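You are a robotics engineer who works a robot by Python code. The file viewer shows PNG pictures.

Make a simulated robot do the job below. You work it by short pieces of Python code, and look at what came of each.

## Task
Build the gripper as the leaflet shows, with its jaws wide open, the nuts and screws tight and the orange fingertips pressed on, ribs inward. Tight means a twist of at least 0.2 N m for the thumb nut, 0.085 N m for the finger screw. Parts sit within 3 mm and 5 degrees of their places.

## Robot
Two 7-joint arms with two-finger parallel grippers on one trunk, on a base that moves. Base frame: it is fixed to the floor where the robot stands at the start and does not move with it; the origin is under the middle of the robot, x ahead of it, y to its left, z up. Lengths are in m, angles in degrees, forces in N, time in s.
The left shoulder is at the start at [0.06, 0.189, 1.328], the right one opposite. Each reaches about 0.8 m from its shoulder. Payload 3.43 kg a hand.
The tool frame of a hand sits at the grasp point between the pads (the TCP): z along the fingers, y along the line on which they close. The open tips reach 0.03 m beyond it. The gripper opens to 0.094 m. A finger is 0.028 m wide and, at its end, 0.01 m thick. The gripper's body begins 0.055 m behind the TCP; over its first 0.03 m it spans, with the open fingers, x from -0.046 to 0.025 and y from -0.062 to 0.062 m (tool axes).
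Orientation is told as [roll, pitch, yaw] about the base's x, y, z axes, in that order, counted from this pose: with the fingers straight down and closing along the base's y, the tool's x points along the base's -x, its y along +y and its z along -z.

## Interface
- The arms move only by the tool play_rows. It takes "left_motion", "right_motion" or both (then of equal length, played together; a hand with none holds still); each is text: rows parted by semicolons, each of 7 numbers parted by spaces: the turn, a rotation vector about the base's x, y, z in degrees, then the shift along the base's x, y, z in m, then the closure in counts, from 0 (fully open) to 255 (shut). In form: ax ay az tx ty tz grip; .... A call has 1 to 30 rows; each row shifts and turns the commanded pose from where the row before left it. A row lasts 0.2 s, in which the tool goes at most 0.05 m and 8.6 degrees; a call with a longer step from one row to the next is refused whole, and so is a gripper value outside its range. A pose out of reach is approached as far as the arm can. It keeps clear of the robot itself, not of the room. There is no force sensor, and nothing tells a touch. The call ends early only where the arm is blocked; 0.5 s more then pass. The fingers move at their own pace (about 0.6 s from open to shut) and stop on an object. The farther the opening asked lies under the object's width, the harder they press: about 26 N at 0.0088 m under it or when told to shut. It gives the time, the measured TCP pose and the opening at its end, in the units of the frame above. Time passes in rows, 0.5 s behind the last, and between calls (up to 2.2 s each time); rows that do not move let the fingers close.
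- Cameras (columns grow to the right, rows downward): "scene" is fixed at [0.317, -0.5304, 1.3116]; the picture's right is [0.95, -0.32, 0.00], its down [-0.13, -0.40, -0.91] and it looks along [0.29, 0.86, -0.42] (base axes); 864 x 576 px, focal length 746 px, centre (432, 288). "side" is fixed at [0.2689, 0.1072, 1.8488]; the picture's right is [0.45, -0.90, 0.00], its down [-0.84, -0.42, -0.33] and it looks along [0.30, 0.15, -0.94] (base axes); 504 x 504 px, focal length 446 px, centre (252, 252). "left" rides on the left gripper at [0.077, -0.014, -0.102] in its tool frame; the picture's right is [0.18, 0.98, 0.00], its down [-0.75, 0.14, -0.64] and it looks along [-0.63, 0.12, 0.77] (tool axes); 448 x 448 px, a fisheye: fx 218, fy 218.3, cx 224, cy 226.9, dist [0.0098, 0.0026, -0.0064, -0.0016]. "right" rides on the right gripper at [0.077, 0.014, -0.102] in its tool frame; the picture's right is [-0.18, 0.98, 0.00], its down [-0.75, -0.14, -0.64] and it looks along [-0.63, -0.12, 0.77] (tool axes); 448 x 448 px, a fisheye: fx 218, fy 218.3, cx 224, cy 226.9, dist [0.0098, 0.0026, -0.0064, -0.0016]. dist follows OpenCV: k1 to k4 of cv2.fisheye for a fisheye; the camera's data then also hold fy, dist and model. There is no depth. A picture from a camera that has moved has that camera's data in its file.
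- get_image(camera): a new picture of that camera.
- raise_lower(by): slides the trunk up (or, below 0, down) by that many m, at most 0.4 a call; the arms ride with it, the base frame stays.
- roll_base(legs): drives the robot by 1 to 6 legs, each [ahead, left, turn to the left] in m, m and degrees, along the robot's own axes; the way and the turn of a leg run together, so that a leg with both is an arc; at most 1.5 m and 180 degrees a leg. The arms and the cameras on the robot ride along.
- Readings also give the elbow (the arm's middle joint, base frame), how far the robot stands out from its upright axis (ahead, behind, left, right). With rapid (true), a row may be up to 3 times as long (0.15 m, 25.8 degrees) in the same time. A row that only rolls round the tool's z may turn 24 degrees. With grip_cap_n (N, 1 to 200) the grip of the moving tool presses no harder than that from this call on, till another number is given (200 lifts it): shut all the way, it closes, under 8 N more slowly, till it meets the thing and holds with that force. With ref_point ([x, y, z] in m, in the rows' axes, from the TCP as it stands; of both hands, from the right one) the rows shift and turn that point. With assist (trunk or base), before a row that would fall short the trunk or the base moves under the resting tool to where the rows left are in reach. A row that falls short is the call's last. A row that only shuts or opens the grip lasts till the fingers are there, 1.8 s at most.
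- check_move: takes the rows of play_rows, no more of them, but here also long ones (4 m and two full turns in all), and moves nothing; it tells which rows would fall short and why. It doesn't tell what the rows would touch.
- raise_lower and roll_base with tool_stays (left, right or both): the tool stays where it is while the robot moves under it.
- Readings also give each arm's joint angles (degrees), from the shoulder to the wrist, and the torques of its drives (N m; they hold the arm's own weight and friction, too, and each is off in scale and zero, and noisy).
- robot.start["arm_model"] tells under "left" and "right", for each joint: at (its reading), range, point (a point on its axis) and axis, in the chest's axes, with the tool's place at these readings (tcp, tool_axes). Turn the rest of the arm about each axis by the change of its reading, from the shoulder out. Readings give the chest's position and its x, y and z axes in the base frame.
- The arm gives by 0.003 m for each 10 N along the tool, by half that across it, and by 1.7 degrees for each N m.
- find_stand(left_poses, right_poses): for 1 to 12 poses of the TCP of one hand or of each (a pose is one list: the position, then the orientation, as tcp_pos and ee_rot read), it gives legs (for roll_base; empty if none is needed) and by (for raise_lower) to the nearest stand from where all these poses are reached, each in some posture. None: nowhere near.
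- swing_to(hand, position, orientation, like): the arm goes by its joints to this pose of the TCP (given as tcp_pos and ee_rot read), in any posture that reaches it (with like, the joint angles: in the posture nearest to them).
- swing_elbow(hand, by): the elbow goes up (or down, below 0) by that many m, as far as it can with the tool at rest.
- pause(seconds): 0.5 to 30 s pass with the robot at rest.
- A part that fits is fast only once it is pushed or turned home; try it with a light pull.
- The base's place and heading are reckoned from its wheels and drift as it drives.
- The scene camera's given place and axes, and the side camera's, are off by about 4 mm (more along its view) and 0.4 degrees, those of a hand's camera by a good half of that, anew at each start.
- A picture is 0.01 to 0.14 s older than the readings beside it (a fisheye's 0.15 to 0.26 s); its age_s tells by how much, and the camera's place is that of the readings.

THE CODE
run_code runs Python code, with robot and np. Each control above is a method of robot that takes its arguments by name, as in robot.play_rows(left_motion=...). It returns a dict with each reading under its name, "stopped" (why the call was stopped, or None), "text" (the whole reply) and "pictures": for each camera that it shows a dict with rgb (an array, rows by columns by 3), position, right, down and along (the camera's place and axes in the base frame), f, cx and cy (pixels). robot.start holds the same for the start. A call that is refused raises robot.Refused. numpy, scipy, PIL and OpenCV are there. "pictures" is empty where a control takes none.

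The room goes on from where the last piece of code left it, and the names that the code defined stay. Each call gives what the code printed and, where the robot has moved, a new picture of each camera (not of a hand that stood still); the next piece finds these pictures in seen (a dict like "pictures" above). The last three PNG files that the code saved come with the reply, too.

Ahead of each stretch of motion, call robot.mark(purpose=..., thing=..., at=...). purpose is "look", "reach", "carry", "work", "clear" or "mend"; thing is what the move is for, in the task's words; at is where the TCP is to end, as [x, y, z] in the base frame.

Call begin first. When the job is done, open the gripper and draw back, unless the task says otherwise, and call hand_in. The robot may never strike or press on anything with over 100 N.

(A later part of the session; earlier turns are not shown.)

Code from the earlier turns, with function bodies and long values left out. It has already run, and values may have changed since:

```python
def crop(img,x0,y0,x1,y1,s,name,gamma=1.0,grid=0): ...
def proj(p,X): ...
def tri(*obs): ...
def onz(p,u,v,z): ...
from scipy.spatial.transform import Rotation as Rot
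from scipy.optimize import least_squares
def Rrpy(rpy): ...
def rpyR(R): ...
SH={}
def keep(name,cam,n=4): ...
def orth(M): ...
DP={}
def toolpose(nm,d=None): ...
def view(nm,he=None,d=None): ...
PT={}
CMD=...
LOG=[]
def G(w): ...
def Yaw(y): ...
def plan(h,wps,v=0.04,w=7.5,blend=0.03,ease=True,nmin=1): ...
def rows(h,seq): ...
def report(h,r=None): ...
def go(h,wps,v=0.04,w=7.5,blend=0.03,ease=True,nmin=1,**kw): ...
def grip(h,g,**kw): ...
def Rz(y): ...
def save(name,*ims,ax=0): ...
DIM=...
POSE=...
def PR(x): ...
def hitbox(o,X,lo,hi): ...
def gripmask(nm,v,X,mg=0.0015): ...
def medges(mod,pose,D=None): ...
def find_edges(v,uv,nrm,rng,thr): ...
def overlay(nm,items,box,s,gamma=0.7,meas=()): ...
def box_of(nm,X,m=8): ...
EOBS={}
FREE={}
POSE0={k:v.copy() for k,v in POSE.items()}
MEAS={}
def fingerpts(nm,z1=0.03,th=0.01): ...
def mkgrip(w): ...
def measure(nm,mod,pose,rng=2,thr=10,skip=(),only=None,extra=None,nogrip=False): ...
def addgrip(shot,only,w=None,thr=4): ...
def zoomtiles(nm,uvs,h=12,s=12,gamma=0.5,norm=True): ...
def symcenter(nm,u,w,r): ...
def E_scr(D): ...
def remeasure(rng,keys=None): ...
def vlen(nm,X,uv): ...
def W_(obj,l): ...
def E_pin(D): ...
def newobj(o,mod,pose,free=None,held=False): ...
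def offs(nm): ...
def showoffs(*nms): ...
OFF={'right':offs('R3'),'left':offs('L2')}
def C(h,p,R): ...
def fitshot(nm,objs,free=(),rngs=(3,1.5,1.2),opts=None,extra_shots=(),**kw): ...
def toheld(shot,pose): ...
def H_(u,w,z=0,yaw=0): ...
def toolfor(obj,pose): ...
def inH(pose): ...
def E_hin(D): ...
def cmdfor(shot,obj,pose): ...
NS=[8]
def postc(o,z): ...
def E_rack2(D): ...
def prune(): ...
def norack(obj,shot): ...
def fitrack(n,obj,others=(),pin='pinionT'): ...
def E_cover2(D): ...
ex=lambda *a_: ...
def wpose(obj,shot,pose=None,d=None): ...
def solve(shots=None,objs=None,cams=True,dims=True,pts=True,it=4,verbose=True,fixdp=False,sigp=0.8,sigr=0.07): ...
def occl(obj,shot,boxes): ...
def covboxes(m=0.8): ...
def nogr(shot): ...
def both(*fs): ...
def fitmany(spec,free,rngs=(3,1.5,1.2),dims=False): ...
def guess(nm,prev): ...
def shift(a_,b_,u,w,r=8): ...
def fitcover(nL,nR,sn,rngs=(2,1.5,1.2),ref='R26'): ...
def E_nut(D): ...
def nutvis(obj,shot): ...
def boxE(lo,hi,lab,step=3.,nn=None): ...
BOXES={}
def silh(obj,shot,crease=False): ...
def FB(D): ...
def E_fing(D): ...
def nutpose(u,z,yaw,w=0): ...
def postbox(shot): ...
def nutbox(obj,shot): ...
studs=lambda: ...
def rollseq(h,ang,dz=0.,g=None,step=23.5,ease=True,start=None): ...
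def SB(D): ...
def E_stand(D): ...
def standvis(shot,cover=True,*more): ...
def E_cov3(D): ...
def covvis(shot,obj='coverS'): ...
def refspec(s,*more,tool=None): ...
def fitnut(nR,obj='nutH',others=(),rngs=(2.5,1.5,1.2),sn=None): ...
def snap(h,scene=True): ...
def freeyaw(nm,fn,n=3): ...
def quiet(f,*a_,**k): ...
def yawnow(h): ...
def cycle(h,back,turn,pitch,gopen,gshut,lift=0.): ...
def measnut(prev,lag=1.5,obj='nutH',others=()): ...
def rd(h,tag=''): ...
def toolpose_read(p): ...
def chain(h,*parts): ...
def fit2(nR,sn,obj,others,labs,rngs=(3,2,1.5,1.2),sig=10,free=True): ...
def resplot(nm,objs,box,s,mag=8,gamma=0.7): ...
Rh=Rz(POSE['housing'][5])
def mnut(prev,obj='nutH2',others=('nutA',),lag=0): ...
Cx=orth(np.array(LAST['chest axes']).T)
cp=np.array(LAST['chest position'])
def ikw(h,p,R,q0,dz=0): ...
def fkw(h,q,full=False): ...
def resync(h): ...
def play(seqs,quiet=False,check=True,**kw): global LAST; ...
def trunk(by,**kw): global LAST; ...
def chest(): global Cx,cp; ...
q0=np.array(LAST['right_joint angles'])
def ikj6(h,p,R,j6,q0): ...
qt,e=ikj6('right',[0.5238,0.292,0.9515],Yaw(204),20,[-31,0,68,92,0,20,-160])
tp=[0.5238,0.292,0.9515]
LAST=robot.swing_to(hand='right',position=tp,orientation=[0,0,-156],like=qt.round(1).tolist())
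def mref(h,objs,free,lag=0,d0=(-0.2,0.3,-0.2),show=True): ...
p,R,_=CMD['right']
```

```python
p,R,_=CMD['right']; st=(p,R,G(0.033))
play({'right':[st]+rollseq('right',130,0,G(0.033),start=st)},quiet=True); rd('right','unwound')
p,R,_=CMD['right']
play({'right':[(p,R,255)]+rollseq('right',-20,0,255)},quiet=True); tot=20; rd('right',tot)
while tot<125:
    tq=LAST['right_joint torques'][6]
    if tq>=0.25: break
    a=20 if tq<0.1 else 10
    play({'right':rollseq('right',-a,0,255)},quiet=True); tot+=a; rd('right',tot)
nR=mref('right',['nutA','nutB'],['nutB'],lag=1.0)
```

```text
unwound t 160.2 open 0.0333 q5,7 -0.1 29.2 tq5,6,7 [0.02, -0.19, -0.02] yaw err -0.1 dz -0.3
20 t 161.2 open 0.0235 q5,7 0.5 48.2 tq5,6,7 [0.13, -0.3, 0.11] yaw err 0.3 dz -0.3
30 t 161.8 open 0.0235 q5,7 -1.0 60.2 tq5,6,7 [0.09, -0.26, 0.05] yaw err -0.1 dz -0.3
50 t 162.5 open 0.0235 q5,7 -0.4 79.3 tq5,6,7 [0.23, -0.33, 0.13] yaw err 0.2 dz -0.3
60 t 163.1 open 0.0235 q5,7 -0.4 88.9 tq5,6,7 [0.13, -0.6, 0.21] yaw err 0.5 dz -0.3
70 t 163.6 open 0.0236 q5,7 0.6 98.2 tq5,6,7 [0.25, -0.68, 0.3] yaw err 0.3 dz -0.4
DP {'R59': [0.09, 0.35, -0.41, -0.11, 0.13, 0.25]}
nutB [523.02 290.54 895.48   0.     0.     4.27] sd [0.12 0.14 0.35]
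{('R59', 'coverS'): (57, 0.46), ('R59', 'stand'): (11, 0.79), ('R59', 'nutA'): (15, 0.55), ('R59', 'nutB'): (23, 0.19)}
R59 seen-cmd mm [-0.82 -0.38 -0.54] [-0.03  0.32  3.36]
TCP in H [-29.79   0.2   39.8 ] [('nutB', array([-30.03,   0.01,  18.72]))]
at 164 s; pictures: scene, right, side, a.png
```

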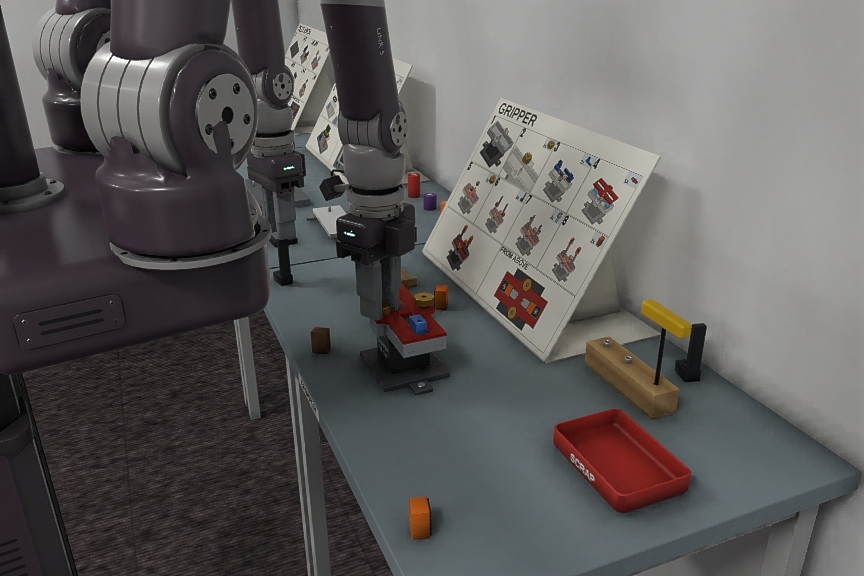

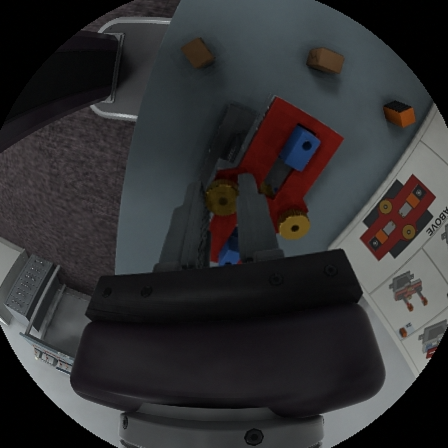

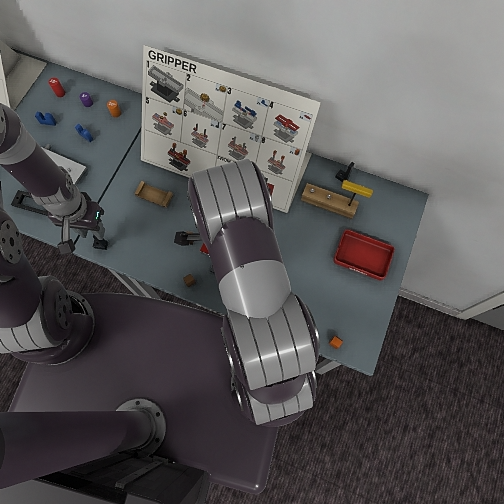

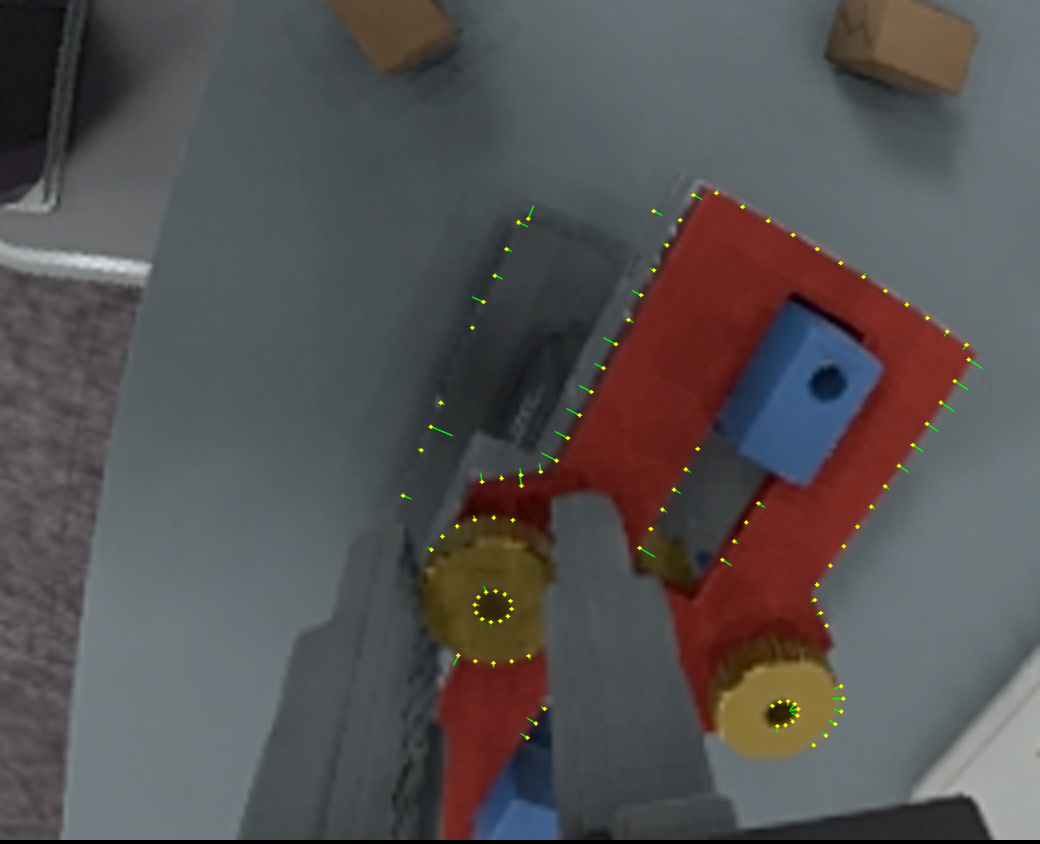

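```python
prev=None
for c,r in LOG:
    if r['time']>55:
        q=r['right_joint angles']; tq=r['right_joint torques']
        dq=(q[6]-prev) if prev is not None else 0; prev=q[6]
        print('%.1f pos %s g%d open %.4f q5 %.1f q6 %.1f q7 %.1f dq7 %.0f tq5 %.2f tq6 %.2f tq7 %.2f'%(r['time'],c['right'][0].round(3),c['right'][2],r['right_opening'],q[4],q[5],q[6],dq,tq[4],tq[5],tq[6]))
```

```text
55.3 pos [ 0.808 -0.017  0.833] g141 open 0.0427 q5 0.4 q6 37.7 q7 -13.3 dq7 0 tq5 -0.04 tq6 -0.07 tq7 -0.06
56.3 pos [ 0.807 -0.017  0.833] g255 open 0.0236 q5 0.3 q6 37.5 q7 -13.2 dq7 0 tq5 -0.03 tq6 -0.11 tq7 -0.08
62.9 pos [0.583 0.296 0.924] g255 open 0.0236 q5 -0.2 q6 14.3 q7 -161.0 dq7 -148 tq5 -0.11 tq6 -0.11 tq7 -0.03
64.2 pos [0.584 0.296 0.919] g255 open 0.0236 q5 0.0 q6 14.0 q7 -161.4 dq7 -0 tq5 -0.20 tq6 -0.18 tq7 -0.05
67.5 pos [0.584 0.296 0.918] g255 open 0.0236 q5 0.1 q6 13.5 q7 162.3 dq7 324 tq5 -0.03 tq6 -0.11 tq7 0.02
71.3 pos [0.584 0.296 0.919] g165 open 0.0334 q5 -0.2 q6 13.4 q7 -166.1 dq7 -328 tq5 0.02 tq6 -0.21 tq7 -0.02
75.4 pos [0.584 0.296 0.918] g202 open 0.0236 q5 0.9 q6 12.8 q7 166.9 dq7 333 tq5 -0.15 tq6 -0.09 tq7 -0.05
79.5 pos [0.584 0.296 0.918] g165 open 0.0326 q5 -0.2 q6 12.7 q7 -166.5 dq7 -333 tq5 0.04 tq6 -0.15 tq7 -0.03
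83.5 pos [0.584 0.296 0.917] g202 open 0.0241 q5 0.9 q6 12.9 q7 166.8 dq7 333 tq5 -0.06 tq6 0.23 tq7 -0.03
87.6 pos [0.584 0.296 0.917] g165 open 0.0326 q5 -0.9 q6 12.6 q7 -165.4 dq7 -332 tq5 0.03 tq6 -0.11 tq7 -0.01
91.7 pos [0.584 0.296 0.916] g202 open 0.0238 q5 0.9 q6 13.1 q7 166.7 dq7 332 tq5 -0.18 tq6 -0.01 tq7 -0.03
95.8 pos [0.584 0.296 0.916] g165 open 0.0328 q5 -0.1 q6 12.3 q7 -166.6 dq7 -333 tq5 0.06 tq6 -0.19 tq7 0.00
99.9 pos [0.584 0.296 0.915] g202 open 0.0242 q5 1.2 q6 12.5 q7 166.5 dq7 333 tq5 -0.05 tq6 -0.37 tq7 -0.01
103.7 pos [0.584 0.296 0.918] g165 open 0.0330 q5 -0.5 q6 12.7 q7 -166.2 dq7 -333 tq5 -0.07 tq6 -0.09 tq7 -0.02
107.7 pos [0.584 0.296 0.917] g202 open 0.0242 q5 0.8 q6 12.9 q7 166.5 dq7 333 tq5 -0.01 tq6 -0.31 tq7 0.06
109.2 pos [0.584 0.296 0.917] g165 open 0.0331 q5 -0.1 q6 12.3 q7 107.4 dq7 -59 tq5 0.15 tq6 -0.12 tq7 -0.13
110.6 pos [0.584 0.296 0.917] g255 open 0.0238 q5 1.1 q6 12.4 q7 121.3 dq7 14 tq5 0.00 tq6 -0.40 tq7 0.04
111.6 pos [0.584 0.296 0.917] g255 open 0.0234 q5 0.8 q6 12.5 q7 136.4 dq7 15 tq5 -0.07 tq6 -0.47 tq7 0.25
112.2 pos [0.584 0.296 0.917] g255 open 0.0234 q5 0.6 q6 12.6 q7 144.3 dq7 8 tq5 0.16 tq6 -0.64 tq7 0.24
112.9 pos [0.584 0.296 0.917] g141 open 0.0425 q5 0.5 q6 12.8 q7 144.9 dq7 1 tq5 -0.05 tq6 -0.08 tq7 0.00
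119.0 pos [0.465 0.254 0.835] g141 open 0.0425 q5 -1.0 q6 -16.8 q7 -151.4 dq7 -296 tq5 0.06 tq6 -0.21 tq7 0.00
119.7 pos [0.465 0.254 0.835] g255 open 0.0234 q5 0.6 q6 -17.1 q7 -152.3 dq7 -1 tq5 0.04 tq6 -0.16 tq7 -0.10
122.1 pos [0.524 0.292 0.926] g255 open 0.0233 q5 -2.5 q6 5.8 q7 -161.2 dq7 -9 tq5 -0.09 tq6 -0.21 tq7 0.01
123.9 pos [0.524 0.293 0.919] g255 open 0.0237 q5 -2.6 q6 5.2 q7 -160.9 dq7 0 tq5 0.02 tq6 -0.33 tq7 -0.03
127.3 pos [0.524 0.293 0.919] g255 open 0.0237 q5 2.4 q6 4.3 q7 157.7 dq7 319 tq5 0.07 tq6 -0.36 tq7 -0.11
131.0 pos [0.524 0.293 0.92 ] g165 open 0.0335 q5 -3.7 q6 2.4 q7 -157.9 dq7 -316 tq5 0.04 tq6 -0.24 tq7 -0.01
135.1 pos [0.524 0.293 0.919] g202 open 0.0243 q5 69.6 q6 0.2 q7 96.7 dq7 255 tq5 -0.10 tq6 -0.16 tq7 -0.06
139.1 pos [0.524 0.293 0.92 ] g165 open 0.0330 q5 -7.7 q6 2.6 q7 -153.8 dq7 -250 tq5 -0.13 tq6 -0.23 tq7 0.00
143.2 pos [0.524 0.293 0.919] g202 open 0.0240 q5 73.1 q6 -0.3 q7 93.5 dq7 247 tq5 -0.10 tq6 0.48 tq7 -0.02
144.5 pos [0.524 0.293 0.919] g165 open 0.0327 q5 59.4 q6 -0.1 q7 73.3 dq7 -20 tq5 0.06 tq6 -0.20 tq7 -0.05
146.5 pos [0.524 0.293 0.918] g202 open 0.0238 q5 129.4 q6 -1.2 q7 119.2 dq7 46 tq5 0.00 tq6 0.18 tq7 -0.07
147.0 pos [0.524 0.292 0.914] g157 open 0.0358 q5 131.6 q6 -1.2 q7 117.0 dq7 -2 tq5 -0.03 tq6 0.06 tq7 -0.13
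153.8 pos [0.524 0.291 0.918] g165 open 0.0337 q5 0.3 q6 13.5 q7 -161.4 dq7 -278 tq5 -0.02 tq6 -0.21 tq7 -0.09
157.7 pos [0.524 0.291 0.917] g202 open 0.0243 q5 -0.4 q6 12.8 q7 159.4 dq7 321 tq5 -0.14 tq6 -0.22 tq7 0.08
160.2 pos [0.524 0.291 0.917] g165 open 0.0333 q5 -0.1 q6 12.0 q7 29.2 dq7 -130 tq5 0.02 tq6 -0.19 tq7 -0.02
161.2 pos [0.524 0.291 0.917] g255 open 0.0235 q5 0.5 q6 12.9 q7 48.2 dq7 19 tq5 0.13 tq6 -0.30 tq7 0.11
161.8 pos [0.524 0.291 0.917] g255 open 0.0235 q5 -1.0 q6 12.6 q7 60.2 dq7 12 tq5 0.09 tq6 -0.26 tq7 0.05
162.5 pos [0.524 0.291 0.917] g255 open 0.0235 q5 -0.4 q6 12.4 q7 79.3 dq7 19 tq5 0.23 tq6 -0.33 tq7 0.13
163.1 pos [0.524 0.291 0.917] g255 open 0.0235 q5 -0.4 q6 12.8 q7 88.9 dq7 10 tq5 0.13 tq6 -0.60 tq7 0.21
163.6 pos [0.524 0.291 0.917] g255 open 0.0236 q5 0.6 q6 12.5 q7 98.2 dq7 9 tq5 0.25 tq6 -0.68 tq7 0.30
at 164 s; pictures: none, as the robot has not moved
```

```python
POSE['nutB']=H_(-30,0,19.05)
sn='S%d'%NS[0]
def toolbox(t,R,lo,hi,n=8):
    E=boxE(lo,hi,'b',nn=(n,n,n)); return (np.concatenate([e[1] for e in E])*1e-3)@R.T+t
HB={'rail':([-25,-62,-85],[25,62,-55]),'motor':([-60,-30,-112],[-20,30,-62]),'wrist':([-36,-36,-150],[36,36,-85]),'cam':([62,-2,-128],[102,30,-92])}
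ims=[]
for s,r_ in (('S59','R59'),('S58','R58'),('S57','R57'),('S56','R56')):
    t,R=toolpose(r_); c=proj(view(s),t+[0,0,0.06]); ims.append(overlay(s,[toolbox(t,R,*b,n=12) for b in HB.values()],(int(c[0])-85,int(c[1])-80,int(c[0])+85,int(c[1])+90),4,0.6))
save('a.png',np.concatenate(ims[:2],1),np.concatenate(ims[2:],1))
crop(SH[sn]['rgb'],560,270,760,440,6,'b.png',0.7,grid=10)
keep('D59','side'); crop(SH['D59']['rgb'],280,130,440,260,7,'c.png',0.7,grid=10)
```

```text
at 164 s; pictures: a.png, b.png, c.png
```

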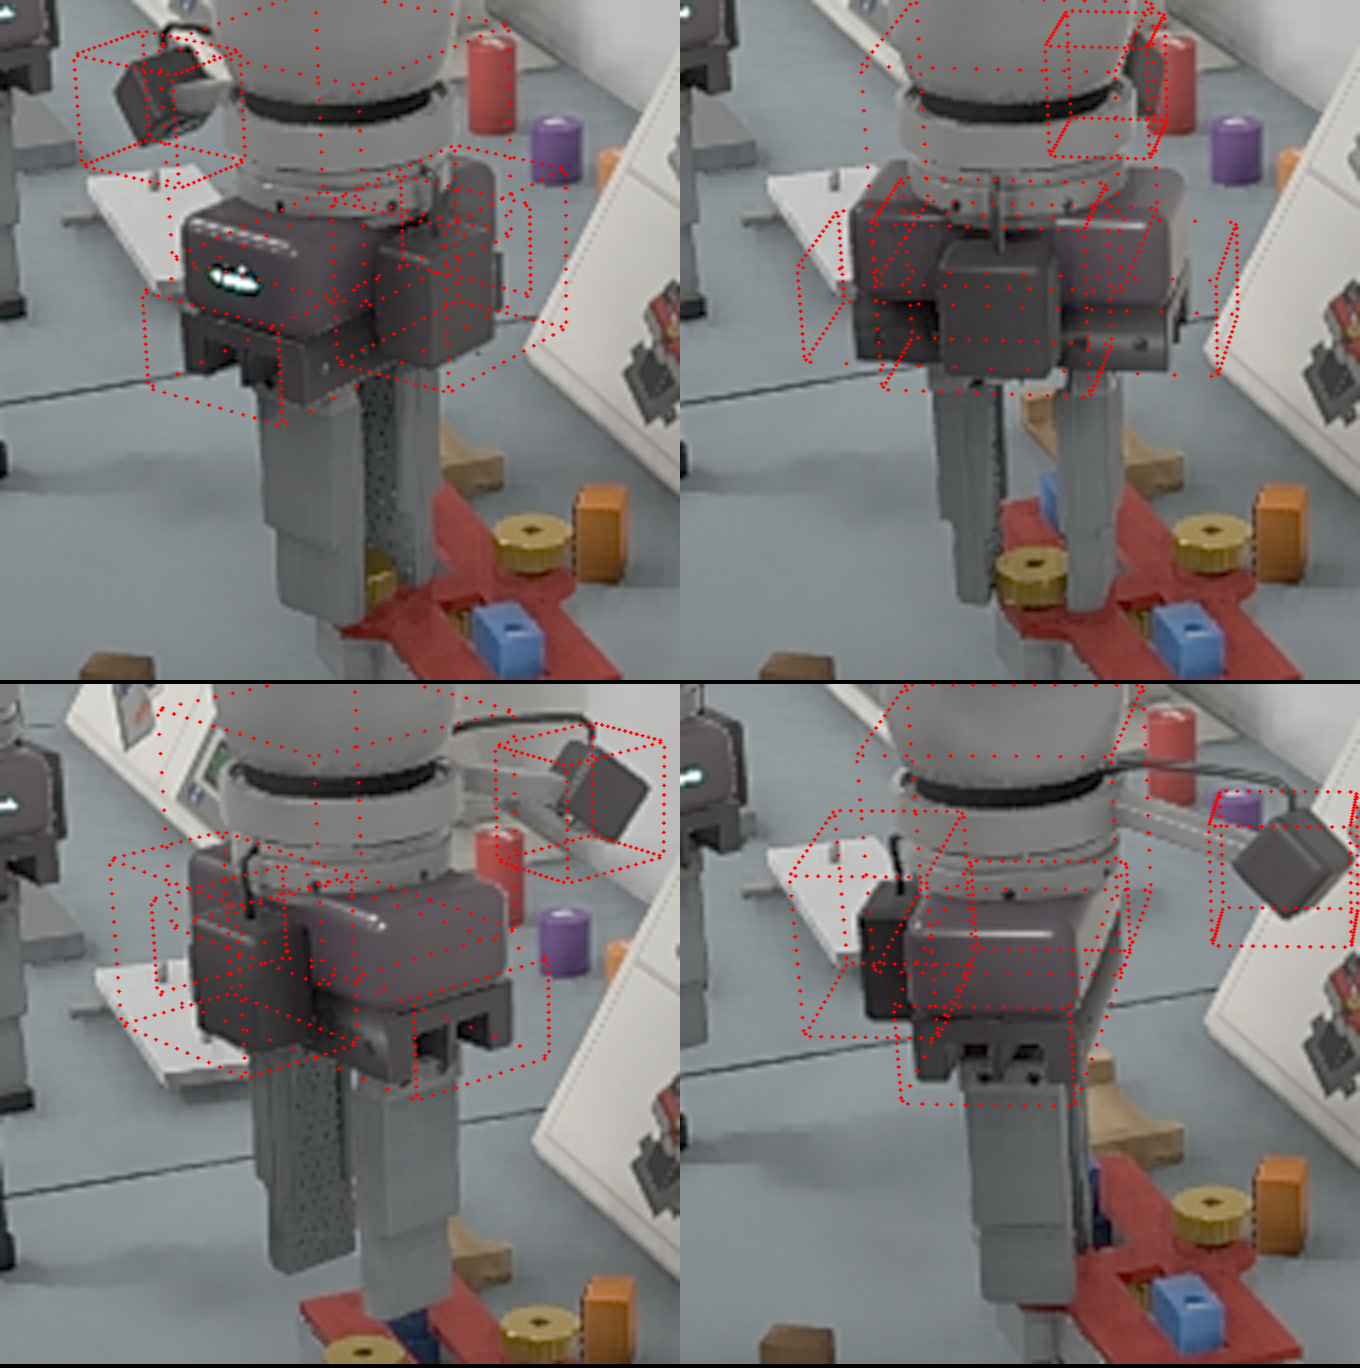

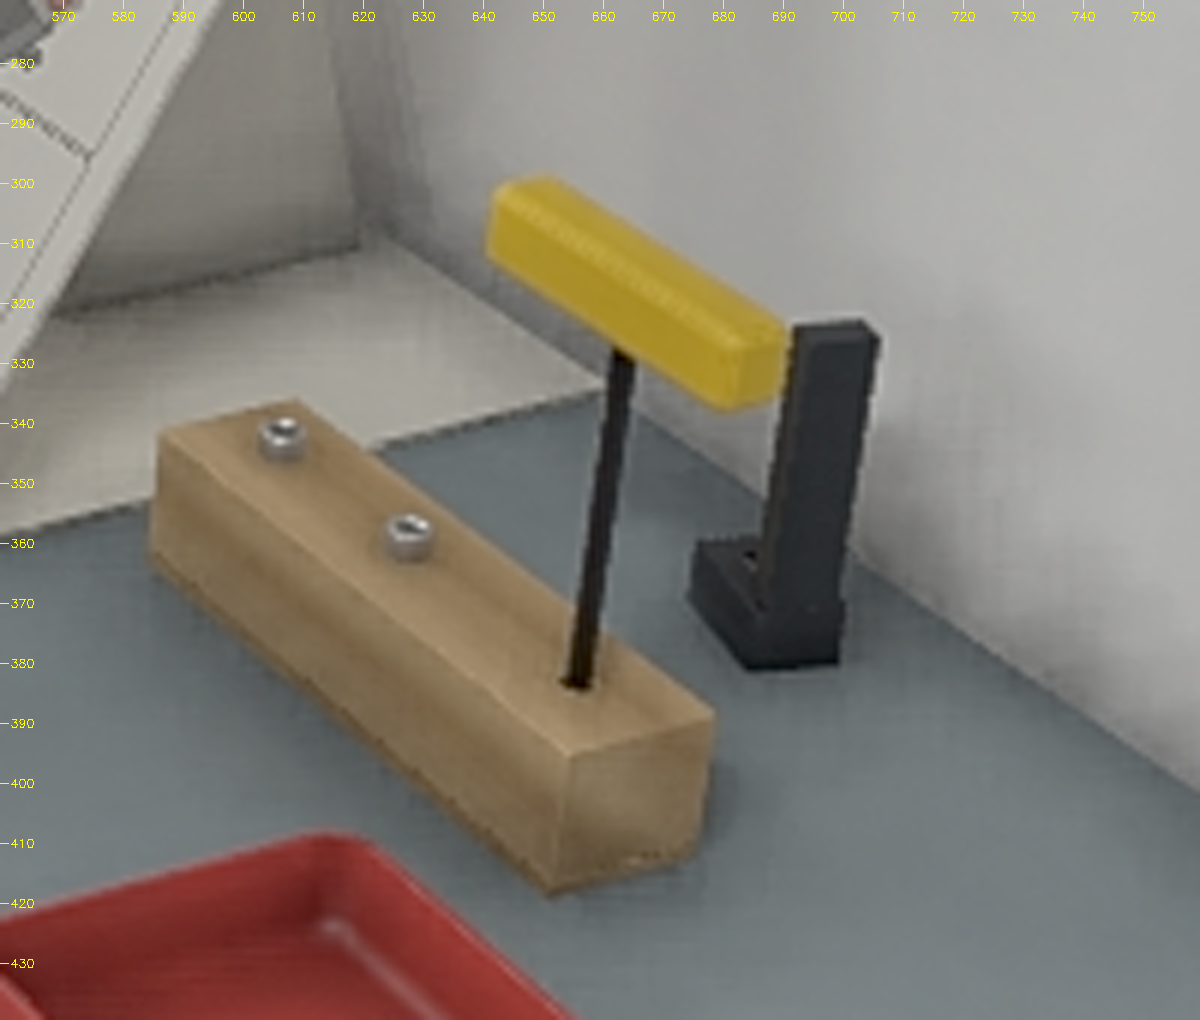

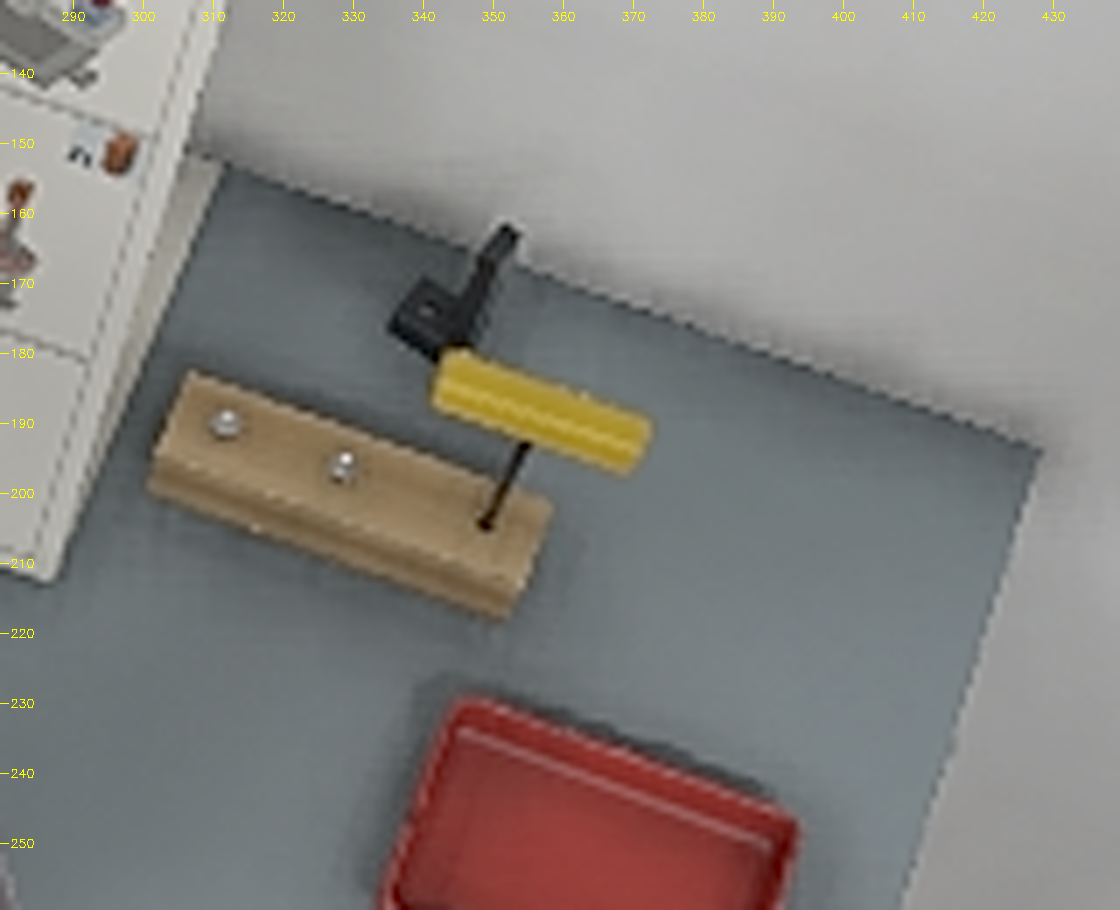

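```python
vS=view(sn); vD=view('D59')
for u,v_ in ((758,400.5),(668,341),(712,370)): print('wall scene',onz(vS,u,v_,0.8).round(4))
for u,v_ in ((312,154.5),(428.5,194),(380,177.3)): print('wall side',onz(vD,u,v_,0.8).round(4))
print('handle near top corner',tri((vS,682,327.5),(vD,370.3,194.2)))
print('handle far',tri((vS,641.5,301.5),(vD,342.5,184.5)))
print('shaft base',tri((vS,655.3,383.2),(vD,348.6,204.3)))
HB={'rail':([-25,-50,-104],[25,50,-55]),'motor':([-46,-18,-104],[-20,18,-56]),'wrist':([-36,-36,-200],[36,36,-104]),'cam':([66,0,-128],[101,28,-94]),'fing':([-14,-29,-55],[14,29,30])}
bl=W_('fingR',[0,-15.8,67]); print(bl)
yw=POSE['fingR'][5]
for tilt in (10,15,20):
    R=Rz(yw)@Rrpy([0,-tilt,0]); t=bl+R[:,2]*0*1e-3
    print(tilt,'tool z',R[:,2].round(2),{k:(toolbox(t,R,*b).min(0).round(3).tolist(),toolbox(t,R,*b).max(0).round(3).tolist()) for k,b in HB.items()})
chest()
for tilt in (10,15,20):
    R=Rz(yw)@Rrpy([0,-tilt,0]); print(tilt,[ (np.round(x[0],0).tolist(),round(x[1],1)) for x in [ikw('right',bl,R,[25,80,0,50,0,30,0])]])
```

```text
wall scene [0.935  0.0692 0.8   ]
wall scene [0.92   0.2317 0.8   ]
wall scene [0.928  0.1468 0.8   ]
wall side [0.9184 0.2478 0.8   ]
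wall side [ 0.9457 -0.0736  0.8   ]
wall side [0.9353 0.0579 0.8   ]
handle near top corner (array([0.8053, 0.0671, 0.9245]), [[-0.16, 0.06], [0.06, -0.06]])
handle far (array([0.7983, 0.1344, 0.9265]), [[0.24, -0.1], [-0.09, 0.1]])
shaft base (array([0.8081, 0.1023, 0.8317]), [[0.04, -0.02], [-0.01, 0.02]])
[0.8887 0.1385 0.8805]
10 tool z [ 0.17 -0.03 -0.98] {'rail': ([0.837, 0.087, 0.93], [0.913, 0.196, 0.987]), 'motor': ([0.887, 0.114, 0.939], [0.927, 0.156, 0.991]), 'wrist': ([0.813, 0.1, 0.977], [0.913, 0.188, 1.084]), 'cam': ([0.77, 0.155, 0.956], [0.814, 0.19, 0.995]), 'fing': ([0.86, 0.106, 0.849], [0.913, 0.172, 0.937])}
15 tool z [ 0.25 -0.05 -0.97] {'rail': ([0.829, 0.088, 0.927], [0.908, 0.198, 0.987]), 'motor': ([0.878, 0.115, 0.94], [0.921, 0.158, 0.993]), 'wrist': ([0.797, 0.102, 0.972], [0.903, 0.191, 1.083]), 'cam': ([0.761, 0.156, 0.945], [0.808, 0.192, 0.987]), 'fing': ([0.856, 0.106, 0.848], [0.915, 0.172, 0.937])}
20 tool z [ 0.34 -0.07 -0.94] {'rail': ([0.821, 0.089, 0.924], [0.903, 0.199, 0.987]), 'motor': ([0.869, 0.116, 0.94], [0.915, 0.159, 0.994]), 'wrist': ([0.782, 0.104, 0.966], [0.894, 0.194, 1.081]), 'cam': ([0.753, 0.157, 0.934], [0.802, 0.193, 0.978]), 'fing': ([0.852, 0.106, 0.848], [0.917, 0.173, 0.937])}
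10 [([7.0, 76.0, 1.0, 55.0, -5.0, 39.0, 20.0], np.float64(0.0))]
15 [([6.0, 72.0, 4.0, 60.0, -9.0, 30.0, 25.0], np.float64(0.0))]
20 [([6.0, 67.0, 10.0, 63.0, -17.0, 22.0, 33.0], np.float64(0.0))]
at 164 s; pictures: none, as the robot has not moved
```

```python
RfR=Rz(yw)@Rrpy([0,-20,0]); gR=W_('fingR',[-5,-15.8,67])
OFF['right']=(np.array([-0.5,-0.8,-0.3])*1e-3,np.eye(3))
pre=C('right',gR+[0,0,0.04],RfR)[0]; print(gR,pre)
p,R,_=CMD['right']
sR=chain('right',lambda:[(p,R,G(0.04))],lambda:plan('right',[(p+[0,0,0.05],None,G(0.04)),([0.72,0.175,1.0],Rz(-20)@Rrpy([0,-12,0]),G(0.03)),([0.85,0.146,0.985],RfR,G(0.024)),(pre,RfR,G(0.024))],v=0.035,blend=0.04))
sR+=[sR[-1]]
pl=CMD['left'][0]-[0,0,0.035]
sL=[tuple(CMD['left'])]*(len(sR)-8)+plan('left',[(pl,None,None)],v=0.012)
print(len(sR),len(sL))
def clear(seq):
    for p_,R_,g_ in seq:
        A=np.concatenate([toolbox(p_,R_,*b) for b in HB.values()])
        wall=(0.9415-0.093*A[:,1]-A[:,0]).min()
        lo=np.array([0.797,0.063,0.83]); hi=np.array([0.818,0.139,0.928]); key=np.linalg.norm(np.maximum(np.maximum(lo-A,A-hi),0),axis=1).min()
        a0=PT['lbr']; e1=PT['ltr']-a0; e2=PT['lbl']-a0; s_=np.clip((A-a0)@e1/(e1@e1),0,1); t_=np.clip((A-a0)@e2/(e2@e2),0,1); lf=np.linalg.norm(A-a0-s_[:,None]*e1-t_[:,None]*e2,axis=1).min()
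        yield np.round([wall,key,lf],3)
print(np.array(list(clear(sR))).min(0))
robot.mark(purpose='reach',thing='finger',at=pre.tolist())
play({'right':sR,'left':sL})
nR=snap('right'); nL=snap('left')
```

```text
[0.8838 0.1395 0.8805] [0.8843 0.1403 0.9208]
18 15
[0.014 0.026 0.045]
right t 168.4 cmd [0.8843 0.1403 0.9208] [ -0.   -20.   -11.46] | read-cmd mm [ 0.8 -1.6 -1.9] fk-cmd [-0.4 -3.2 -0.4] rot [-0.2  -0.06 -0.  ] open 0.0241 
   q [5.7, 52.5, 25.8, 57.0, -14.1, 26.3, 29.6] tq [0.78, -16.36, -8.63, -5.43, -0.13, -0.5, -0.04] chest [0.2178, 0.2668, 1.1862] stopped None
left t 168.4 cmd [0.4457 0.6078 0.8825] [-0.    0.   18.59] | read-cmd mm [ 1.3 -1.2 -0.3] fk-cmd [ 0.1 -3.9  0.8] rot [ 0.13 -0.06  0.41] open 0.0286 
   q [21.5, 23.0, 45.3, 112.4, 1.1, -0.8, -16.0] tq [-0.07, -9.0, -6.42, -0.48, -0.19, -0.03, -0.09] chest [0.2178, 0.2668, 1.1862] stopped None
at 168 s; pictures: scene, right, left, side
```

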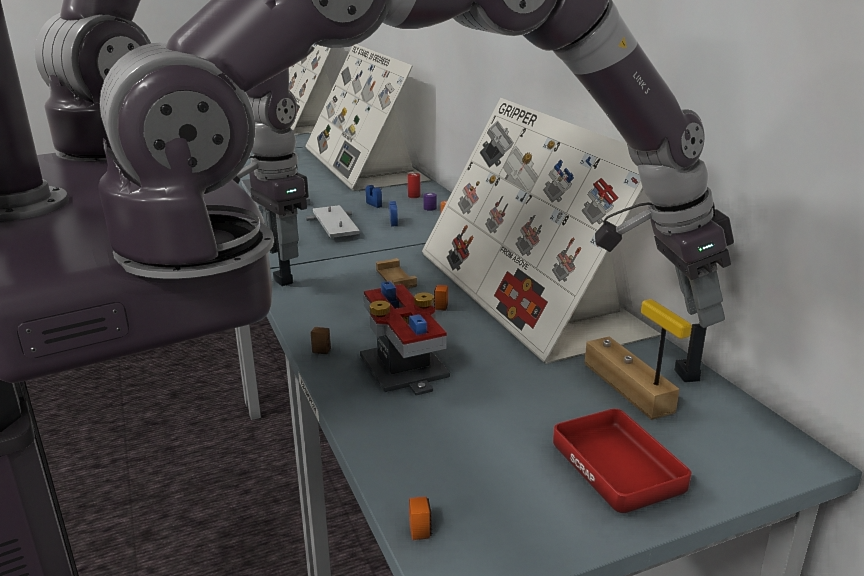

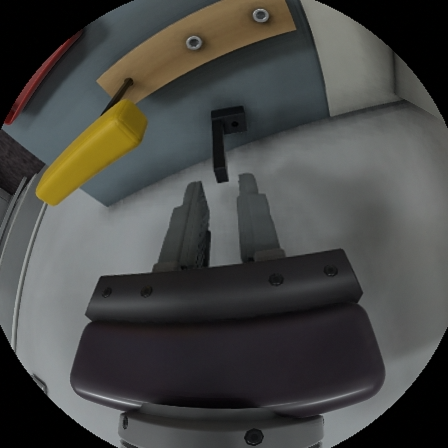

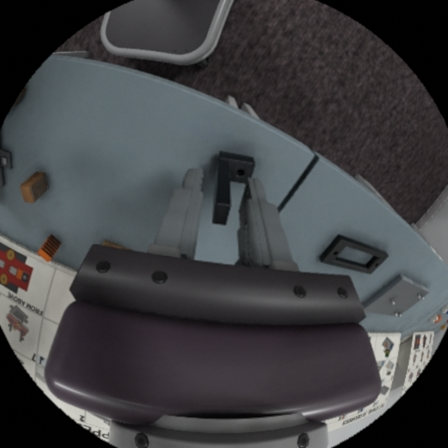

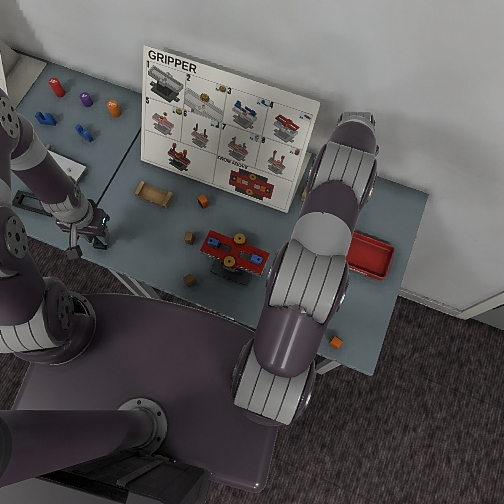

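```python
print(BOXES['finger'](DIM)); print([ (k,{a:b for a,b in v.items() if a!='extra'}) for k,v in EOBS.items() if k[1].startswith('fing')])
sn='S%s'%nR[1:]
for nm,o in ((nR,'fingR'),(nL,'fingL')):
    toolpose(nm); DP[nm]=np.zeros(6); SH[nm]['sig']=1.5
    POSE0[o]=POSE[o].copy(); FREE[o]=[0.7,0.7,0.4,0,0,2]
    sp={(nm,o):dict(extra=silh(o,nm),thr=6)}
    if o=='fingR': sp[('S59',o)]=dict(extra=silh(o,'S59'),thr=8,nogrip=True)
    fitmany(sp,[o],(4,2,1.2)); showoffs(nm); print('in tool',toheld(nm,POSE[o]).round(2))
save('a.png',overlay(nR,[('finger',POSE['fingR'])],(180,90,290,210),6,0.5,meas=[MEAS[(nR,'fingR')]]),overlay(nL,[('finger',POSE['fingL'])],(175,130,285,250),6,0.5,meas=[MEAS[(nL,'fingL')]]),ax=1)
crop(SH[nR]['rgb'],90,0,310,130,6,'b.png',0.8,grid=10)
```

```text
{'foot': ([np.float64(-10.182572943636377), np.float64(-19.828554830250802), np.float64(-15.15245385045916)], [np.float64(10.182572943636377), np.float64(10.299065529890306), 0]), 'blade': ([np.float64(-7.6001240680168705), np.float64(-19.828554830250802), 0], [np.float64(7.6001240680168705), np.float64(-11.79048544768886), np.float64(64.34178064556133)])}
[]
DP {'R60': [-0.02, 0.89, -0.9, -0.0, 0.02, 0.0]}
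fingR [891.78 153.92 813.62   0.     0.   -11.63] sd [0.32 0.37 0.27 0.48]
{('R60', 'fingR'): (64, 0.26), ('S59', 'fingR'): (58, 0.17)}
R60 seen-cmd mm [ 0.5  -1.1  -2.06] [-0.18  0.02  0.06]
in tool [ -32.22   16.12 -100.1     0.1    20.01   -0.25]
DP {'L61': [-0.22, 0.41, -0.18, -0.01, 0.01, 0.0]}
fingL [441.04 621.26 815.33   0.     0.    18.18] sd [0.61 0.61 0.38 0.52]
{('L61', 'fingL'): (48, 0.17)}
L61 seen-cmd mm [-0.05 -1.64  0.23] [ 0.07 -0.04  0.41]
in tool [  0.47  15.7  -67.42  -0.06   0.06  -0.82]
at 168 s; pictures: a.png, b.png
```

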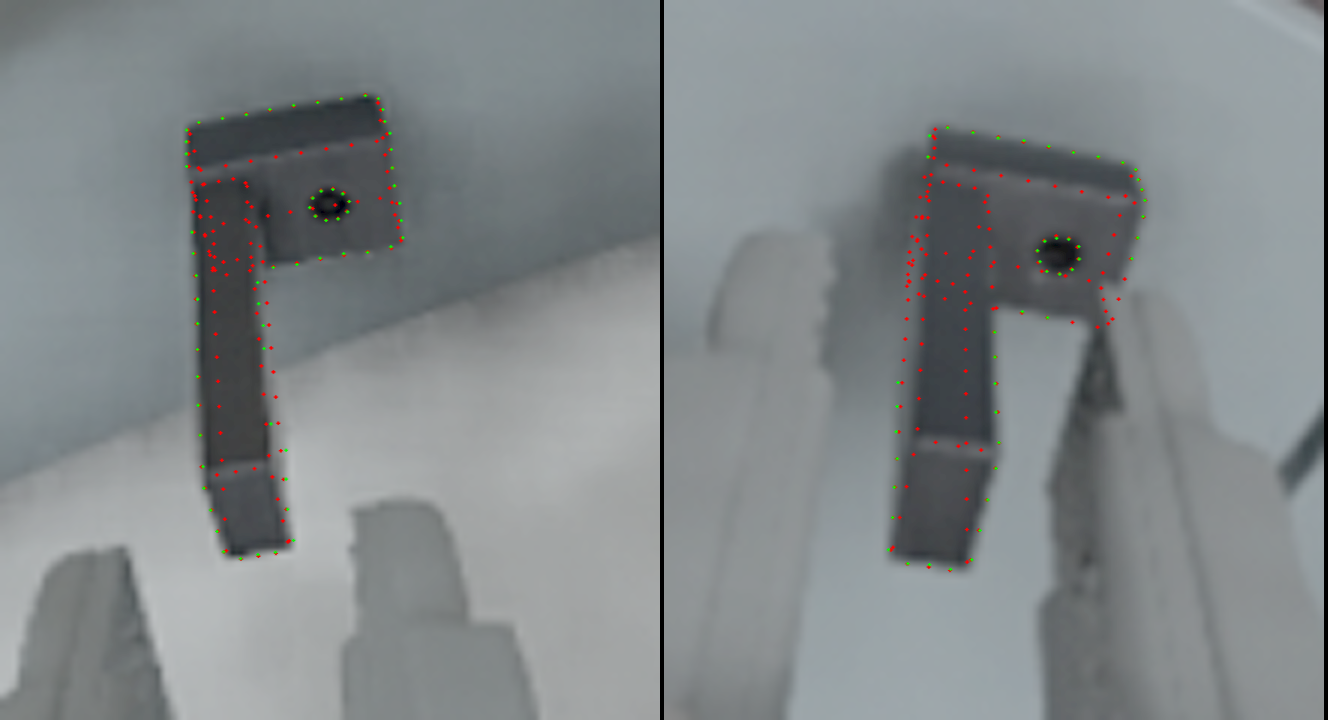

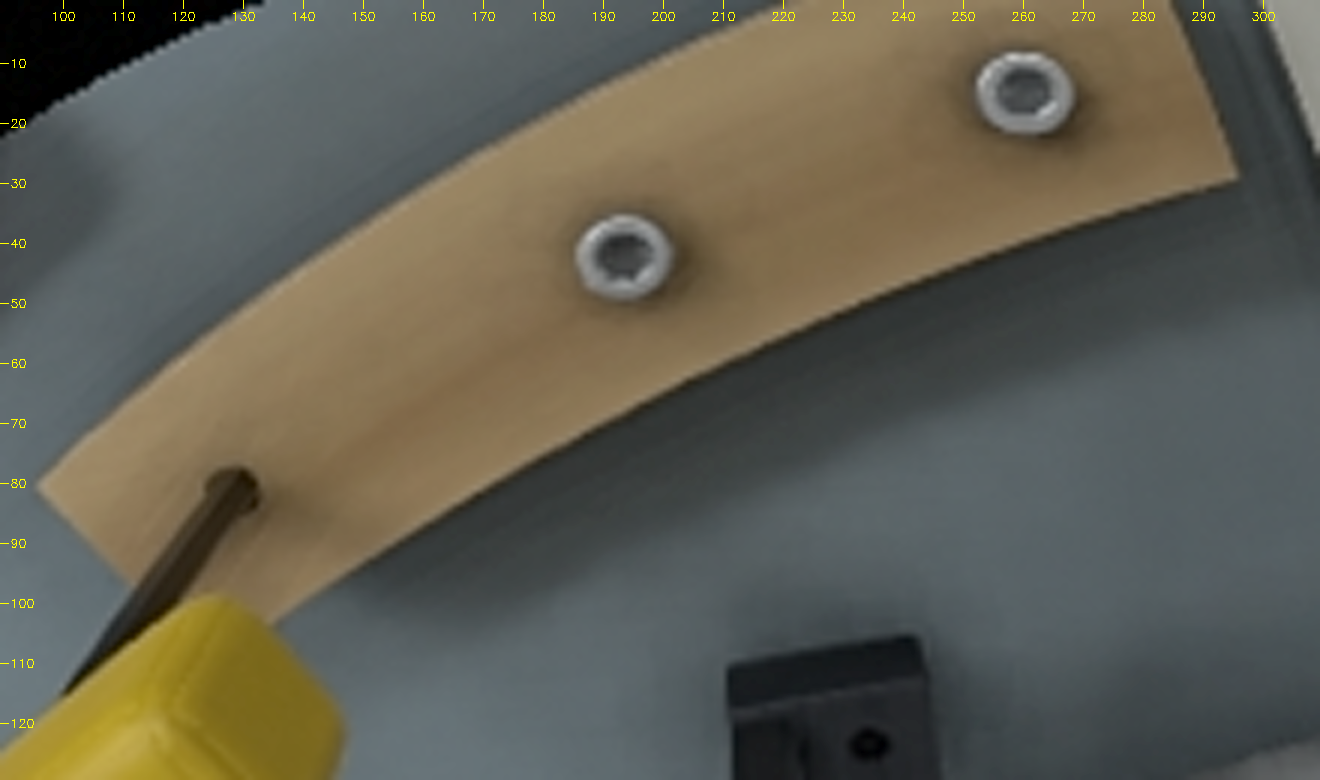

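```python
gR=W_('fingR',[-5,-15.8,67]); OFF['right']=offs(nR); tR=gR-OFF['right'][0]+[0,0,-0.0008]
sR=plan('right',[(tR,None,None)],v=0.015); sR+=[sR[-1]]
p,R,_=CMD['left']
robot.mark(purpose='reach',thing='finger',at=tR.tolist())
play({'right':sR,'left':[(p,R,255)]*len(sR)})
nR=snap('right'); nL=snap('left'); sn='S%s'%nR[1:]
toolpose(nR); DP[nR]=DP['R60'].copy(); SH[nR]['sig']=1.5; POSE0['fingR']=POSE['fingR'].copy()
fitmany({(nR,'fingR'):dict(extra=silh('fingR',nR),thr=6)},[],(3,2,1.2)); showoffs(nR); print('in tool',toheld(nR,POSE['fingR']).round(2),'blade centre y',(toheld(nR,np.r_[W_('fingR',[0,-15.8,50])*1e3,0,0,0]))[:3])
toolpose(nL); DP[nL]=DP['L61'].copy()
newobj('fingLH','finger',[0.47,15.8,-67.4,0,0,0],free=[1,0.3,0.5,0.5,1,0.5],held=True)
fitmany({(nL,'fingLH'):dict(extra=silh('fingLH',nL),thr=6)},['fingLH'],(3,2,1.2))
save('a.png',overlay(nR,[('finger',POSE['fingR'])],(175,110,285,250),6,0.5,meas=[MEAS[(nR,'fingR')]]),overlay(nL,[('finger',wpose('fingLH',nL))],(175,110,285,250),6,0.5,meas=[MEAS[(nL,'fingLH')]]),ax=1)
crop(SH[nR]['rgb'],60,0,310,130,5,'b.png',0.8,grid=10)
```

```text
right t 170.0 cmd [0.8832 0.1406 0.8819] [ -0.   -20.   -11.46] | read-cmd mm [-0.6 -0.1 -0.3] fk-cmd [-0.7 -0.9  0.4] rot [-0.2  -0.06 -0.  ] open 0.0241 
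   q [5.6, 58.6, 26.4, 53.4, -15.9, 23.3, 31.7] tq [0.78, -16.3, -8.58, -5.48, -0.13, -0.45, -0.04] chest [0.2176, 0.2685, 1.1924] stopped None
left t 170.0 cmd [0.4457 0.6078 0.8825] [-0.    0.   18.59] | read-cmd mm [ 1.4 -1.8  0.1] fk-cmd [-0.4 -2.2  2.2] rot [0.09 0.03 0.41] open 0.0084 
   q [21.5, 24.4, 44.9, 112.3, 1.3, -1.7, -16.1] tq [-0.38, -8.45, -6.17, -0.49, -0.13, 0.09, -0.12] chest [0.2176, 0.2685, 1.1924] stopped None
DP {'R62': [-0.28, -0.16, -1.45, -0.04, 0.02, -0.01]}
{('R62', 'fingR'): (66, 0.32)}
R62 seen-cmd mm [-0.37 -0.99 -1.46] [-0.18 -0.    0.03]
in tool [-17.31  16.05 -64.74   0.11  20.04  -0.21] blade centre y [ -0.2433   0.0942 -17.7969]
DP {'L63': [-0.0, 0.0, 0.0, -0.0, -0.0, -0.0]}
fingLH [  0.81  15.55 -67.52  -0.11  -0.67   0.06] sd [0.23 0.15 0.45 0.47 0.37 0.44]
{('L63', 'fingLH'): (23, 0.21)}
at 170 s; pictures: scene, right, left, side, a.png, b.png
```

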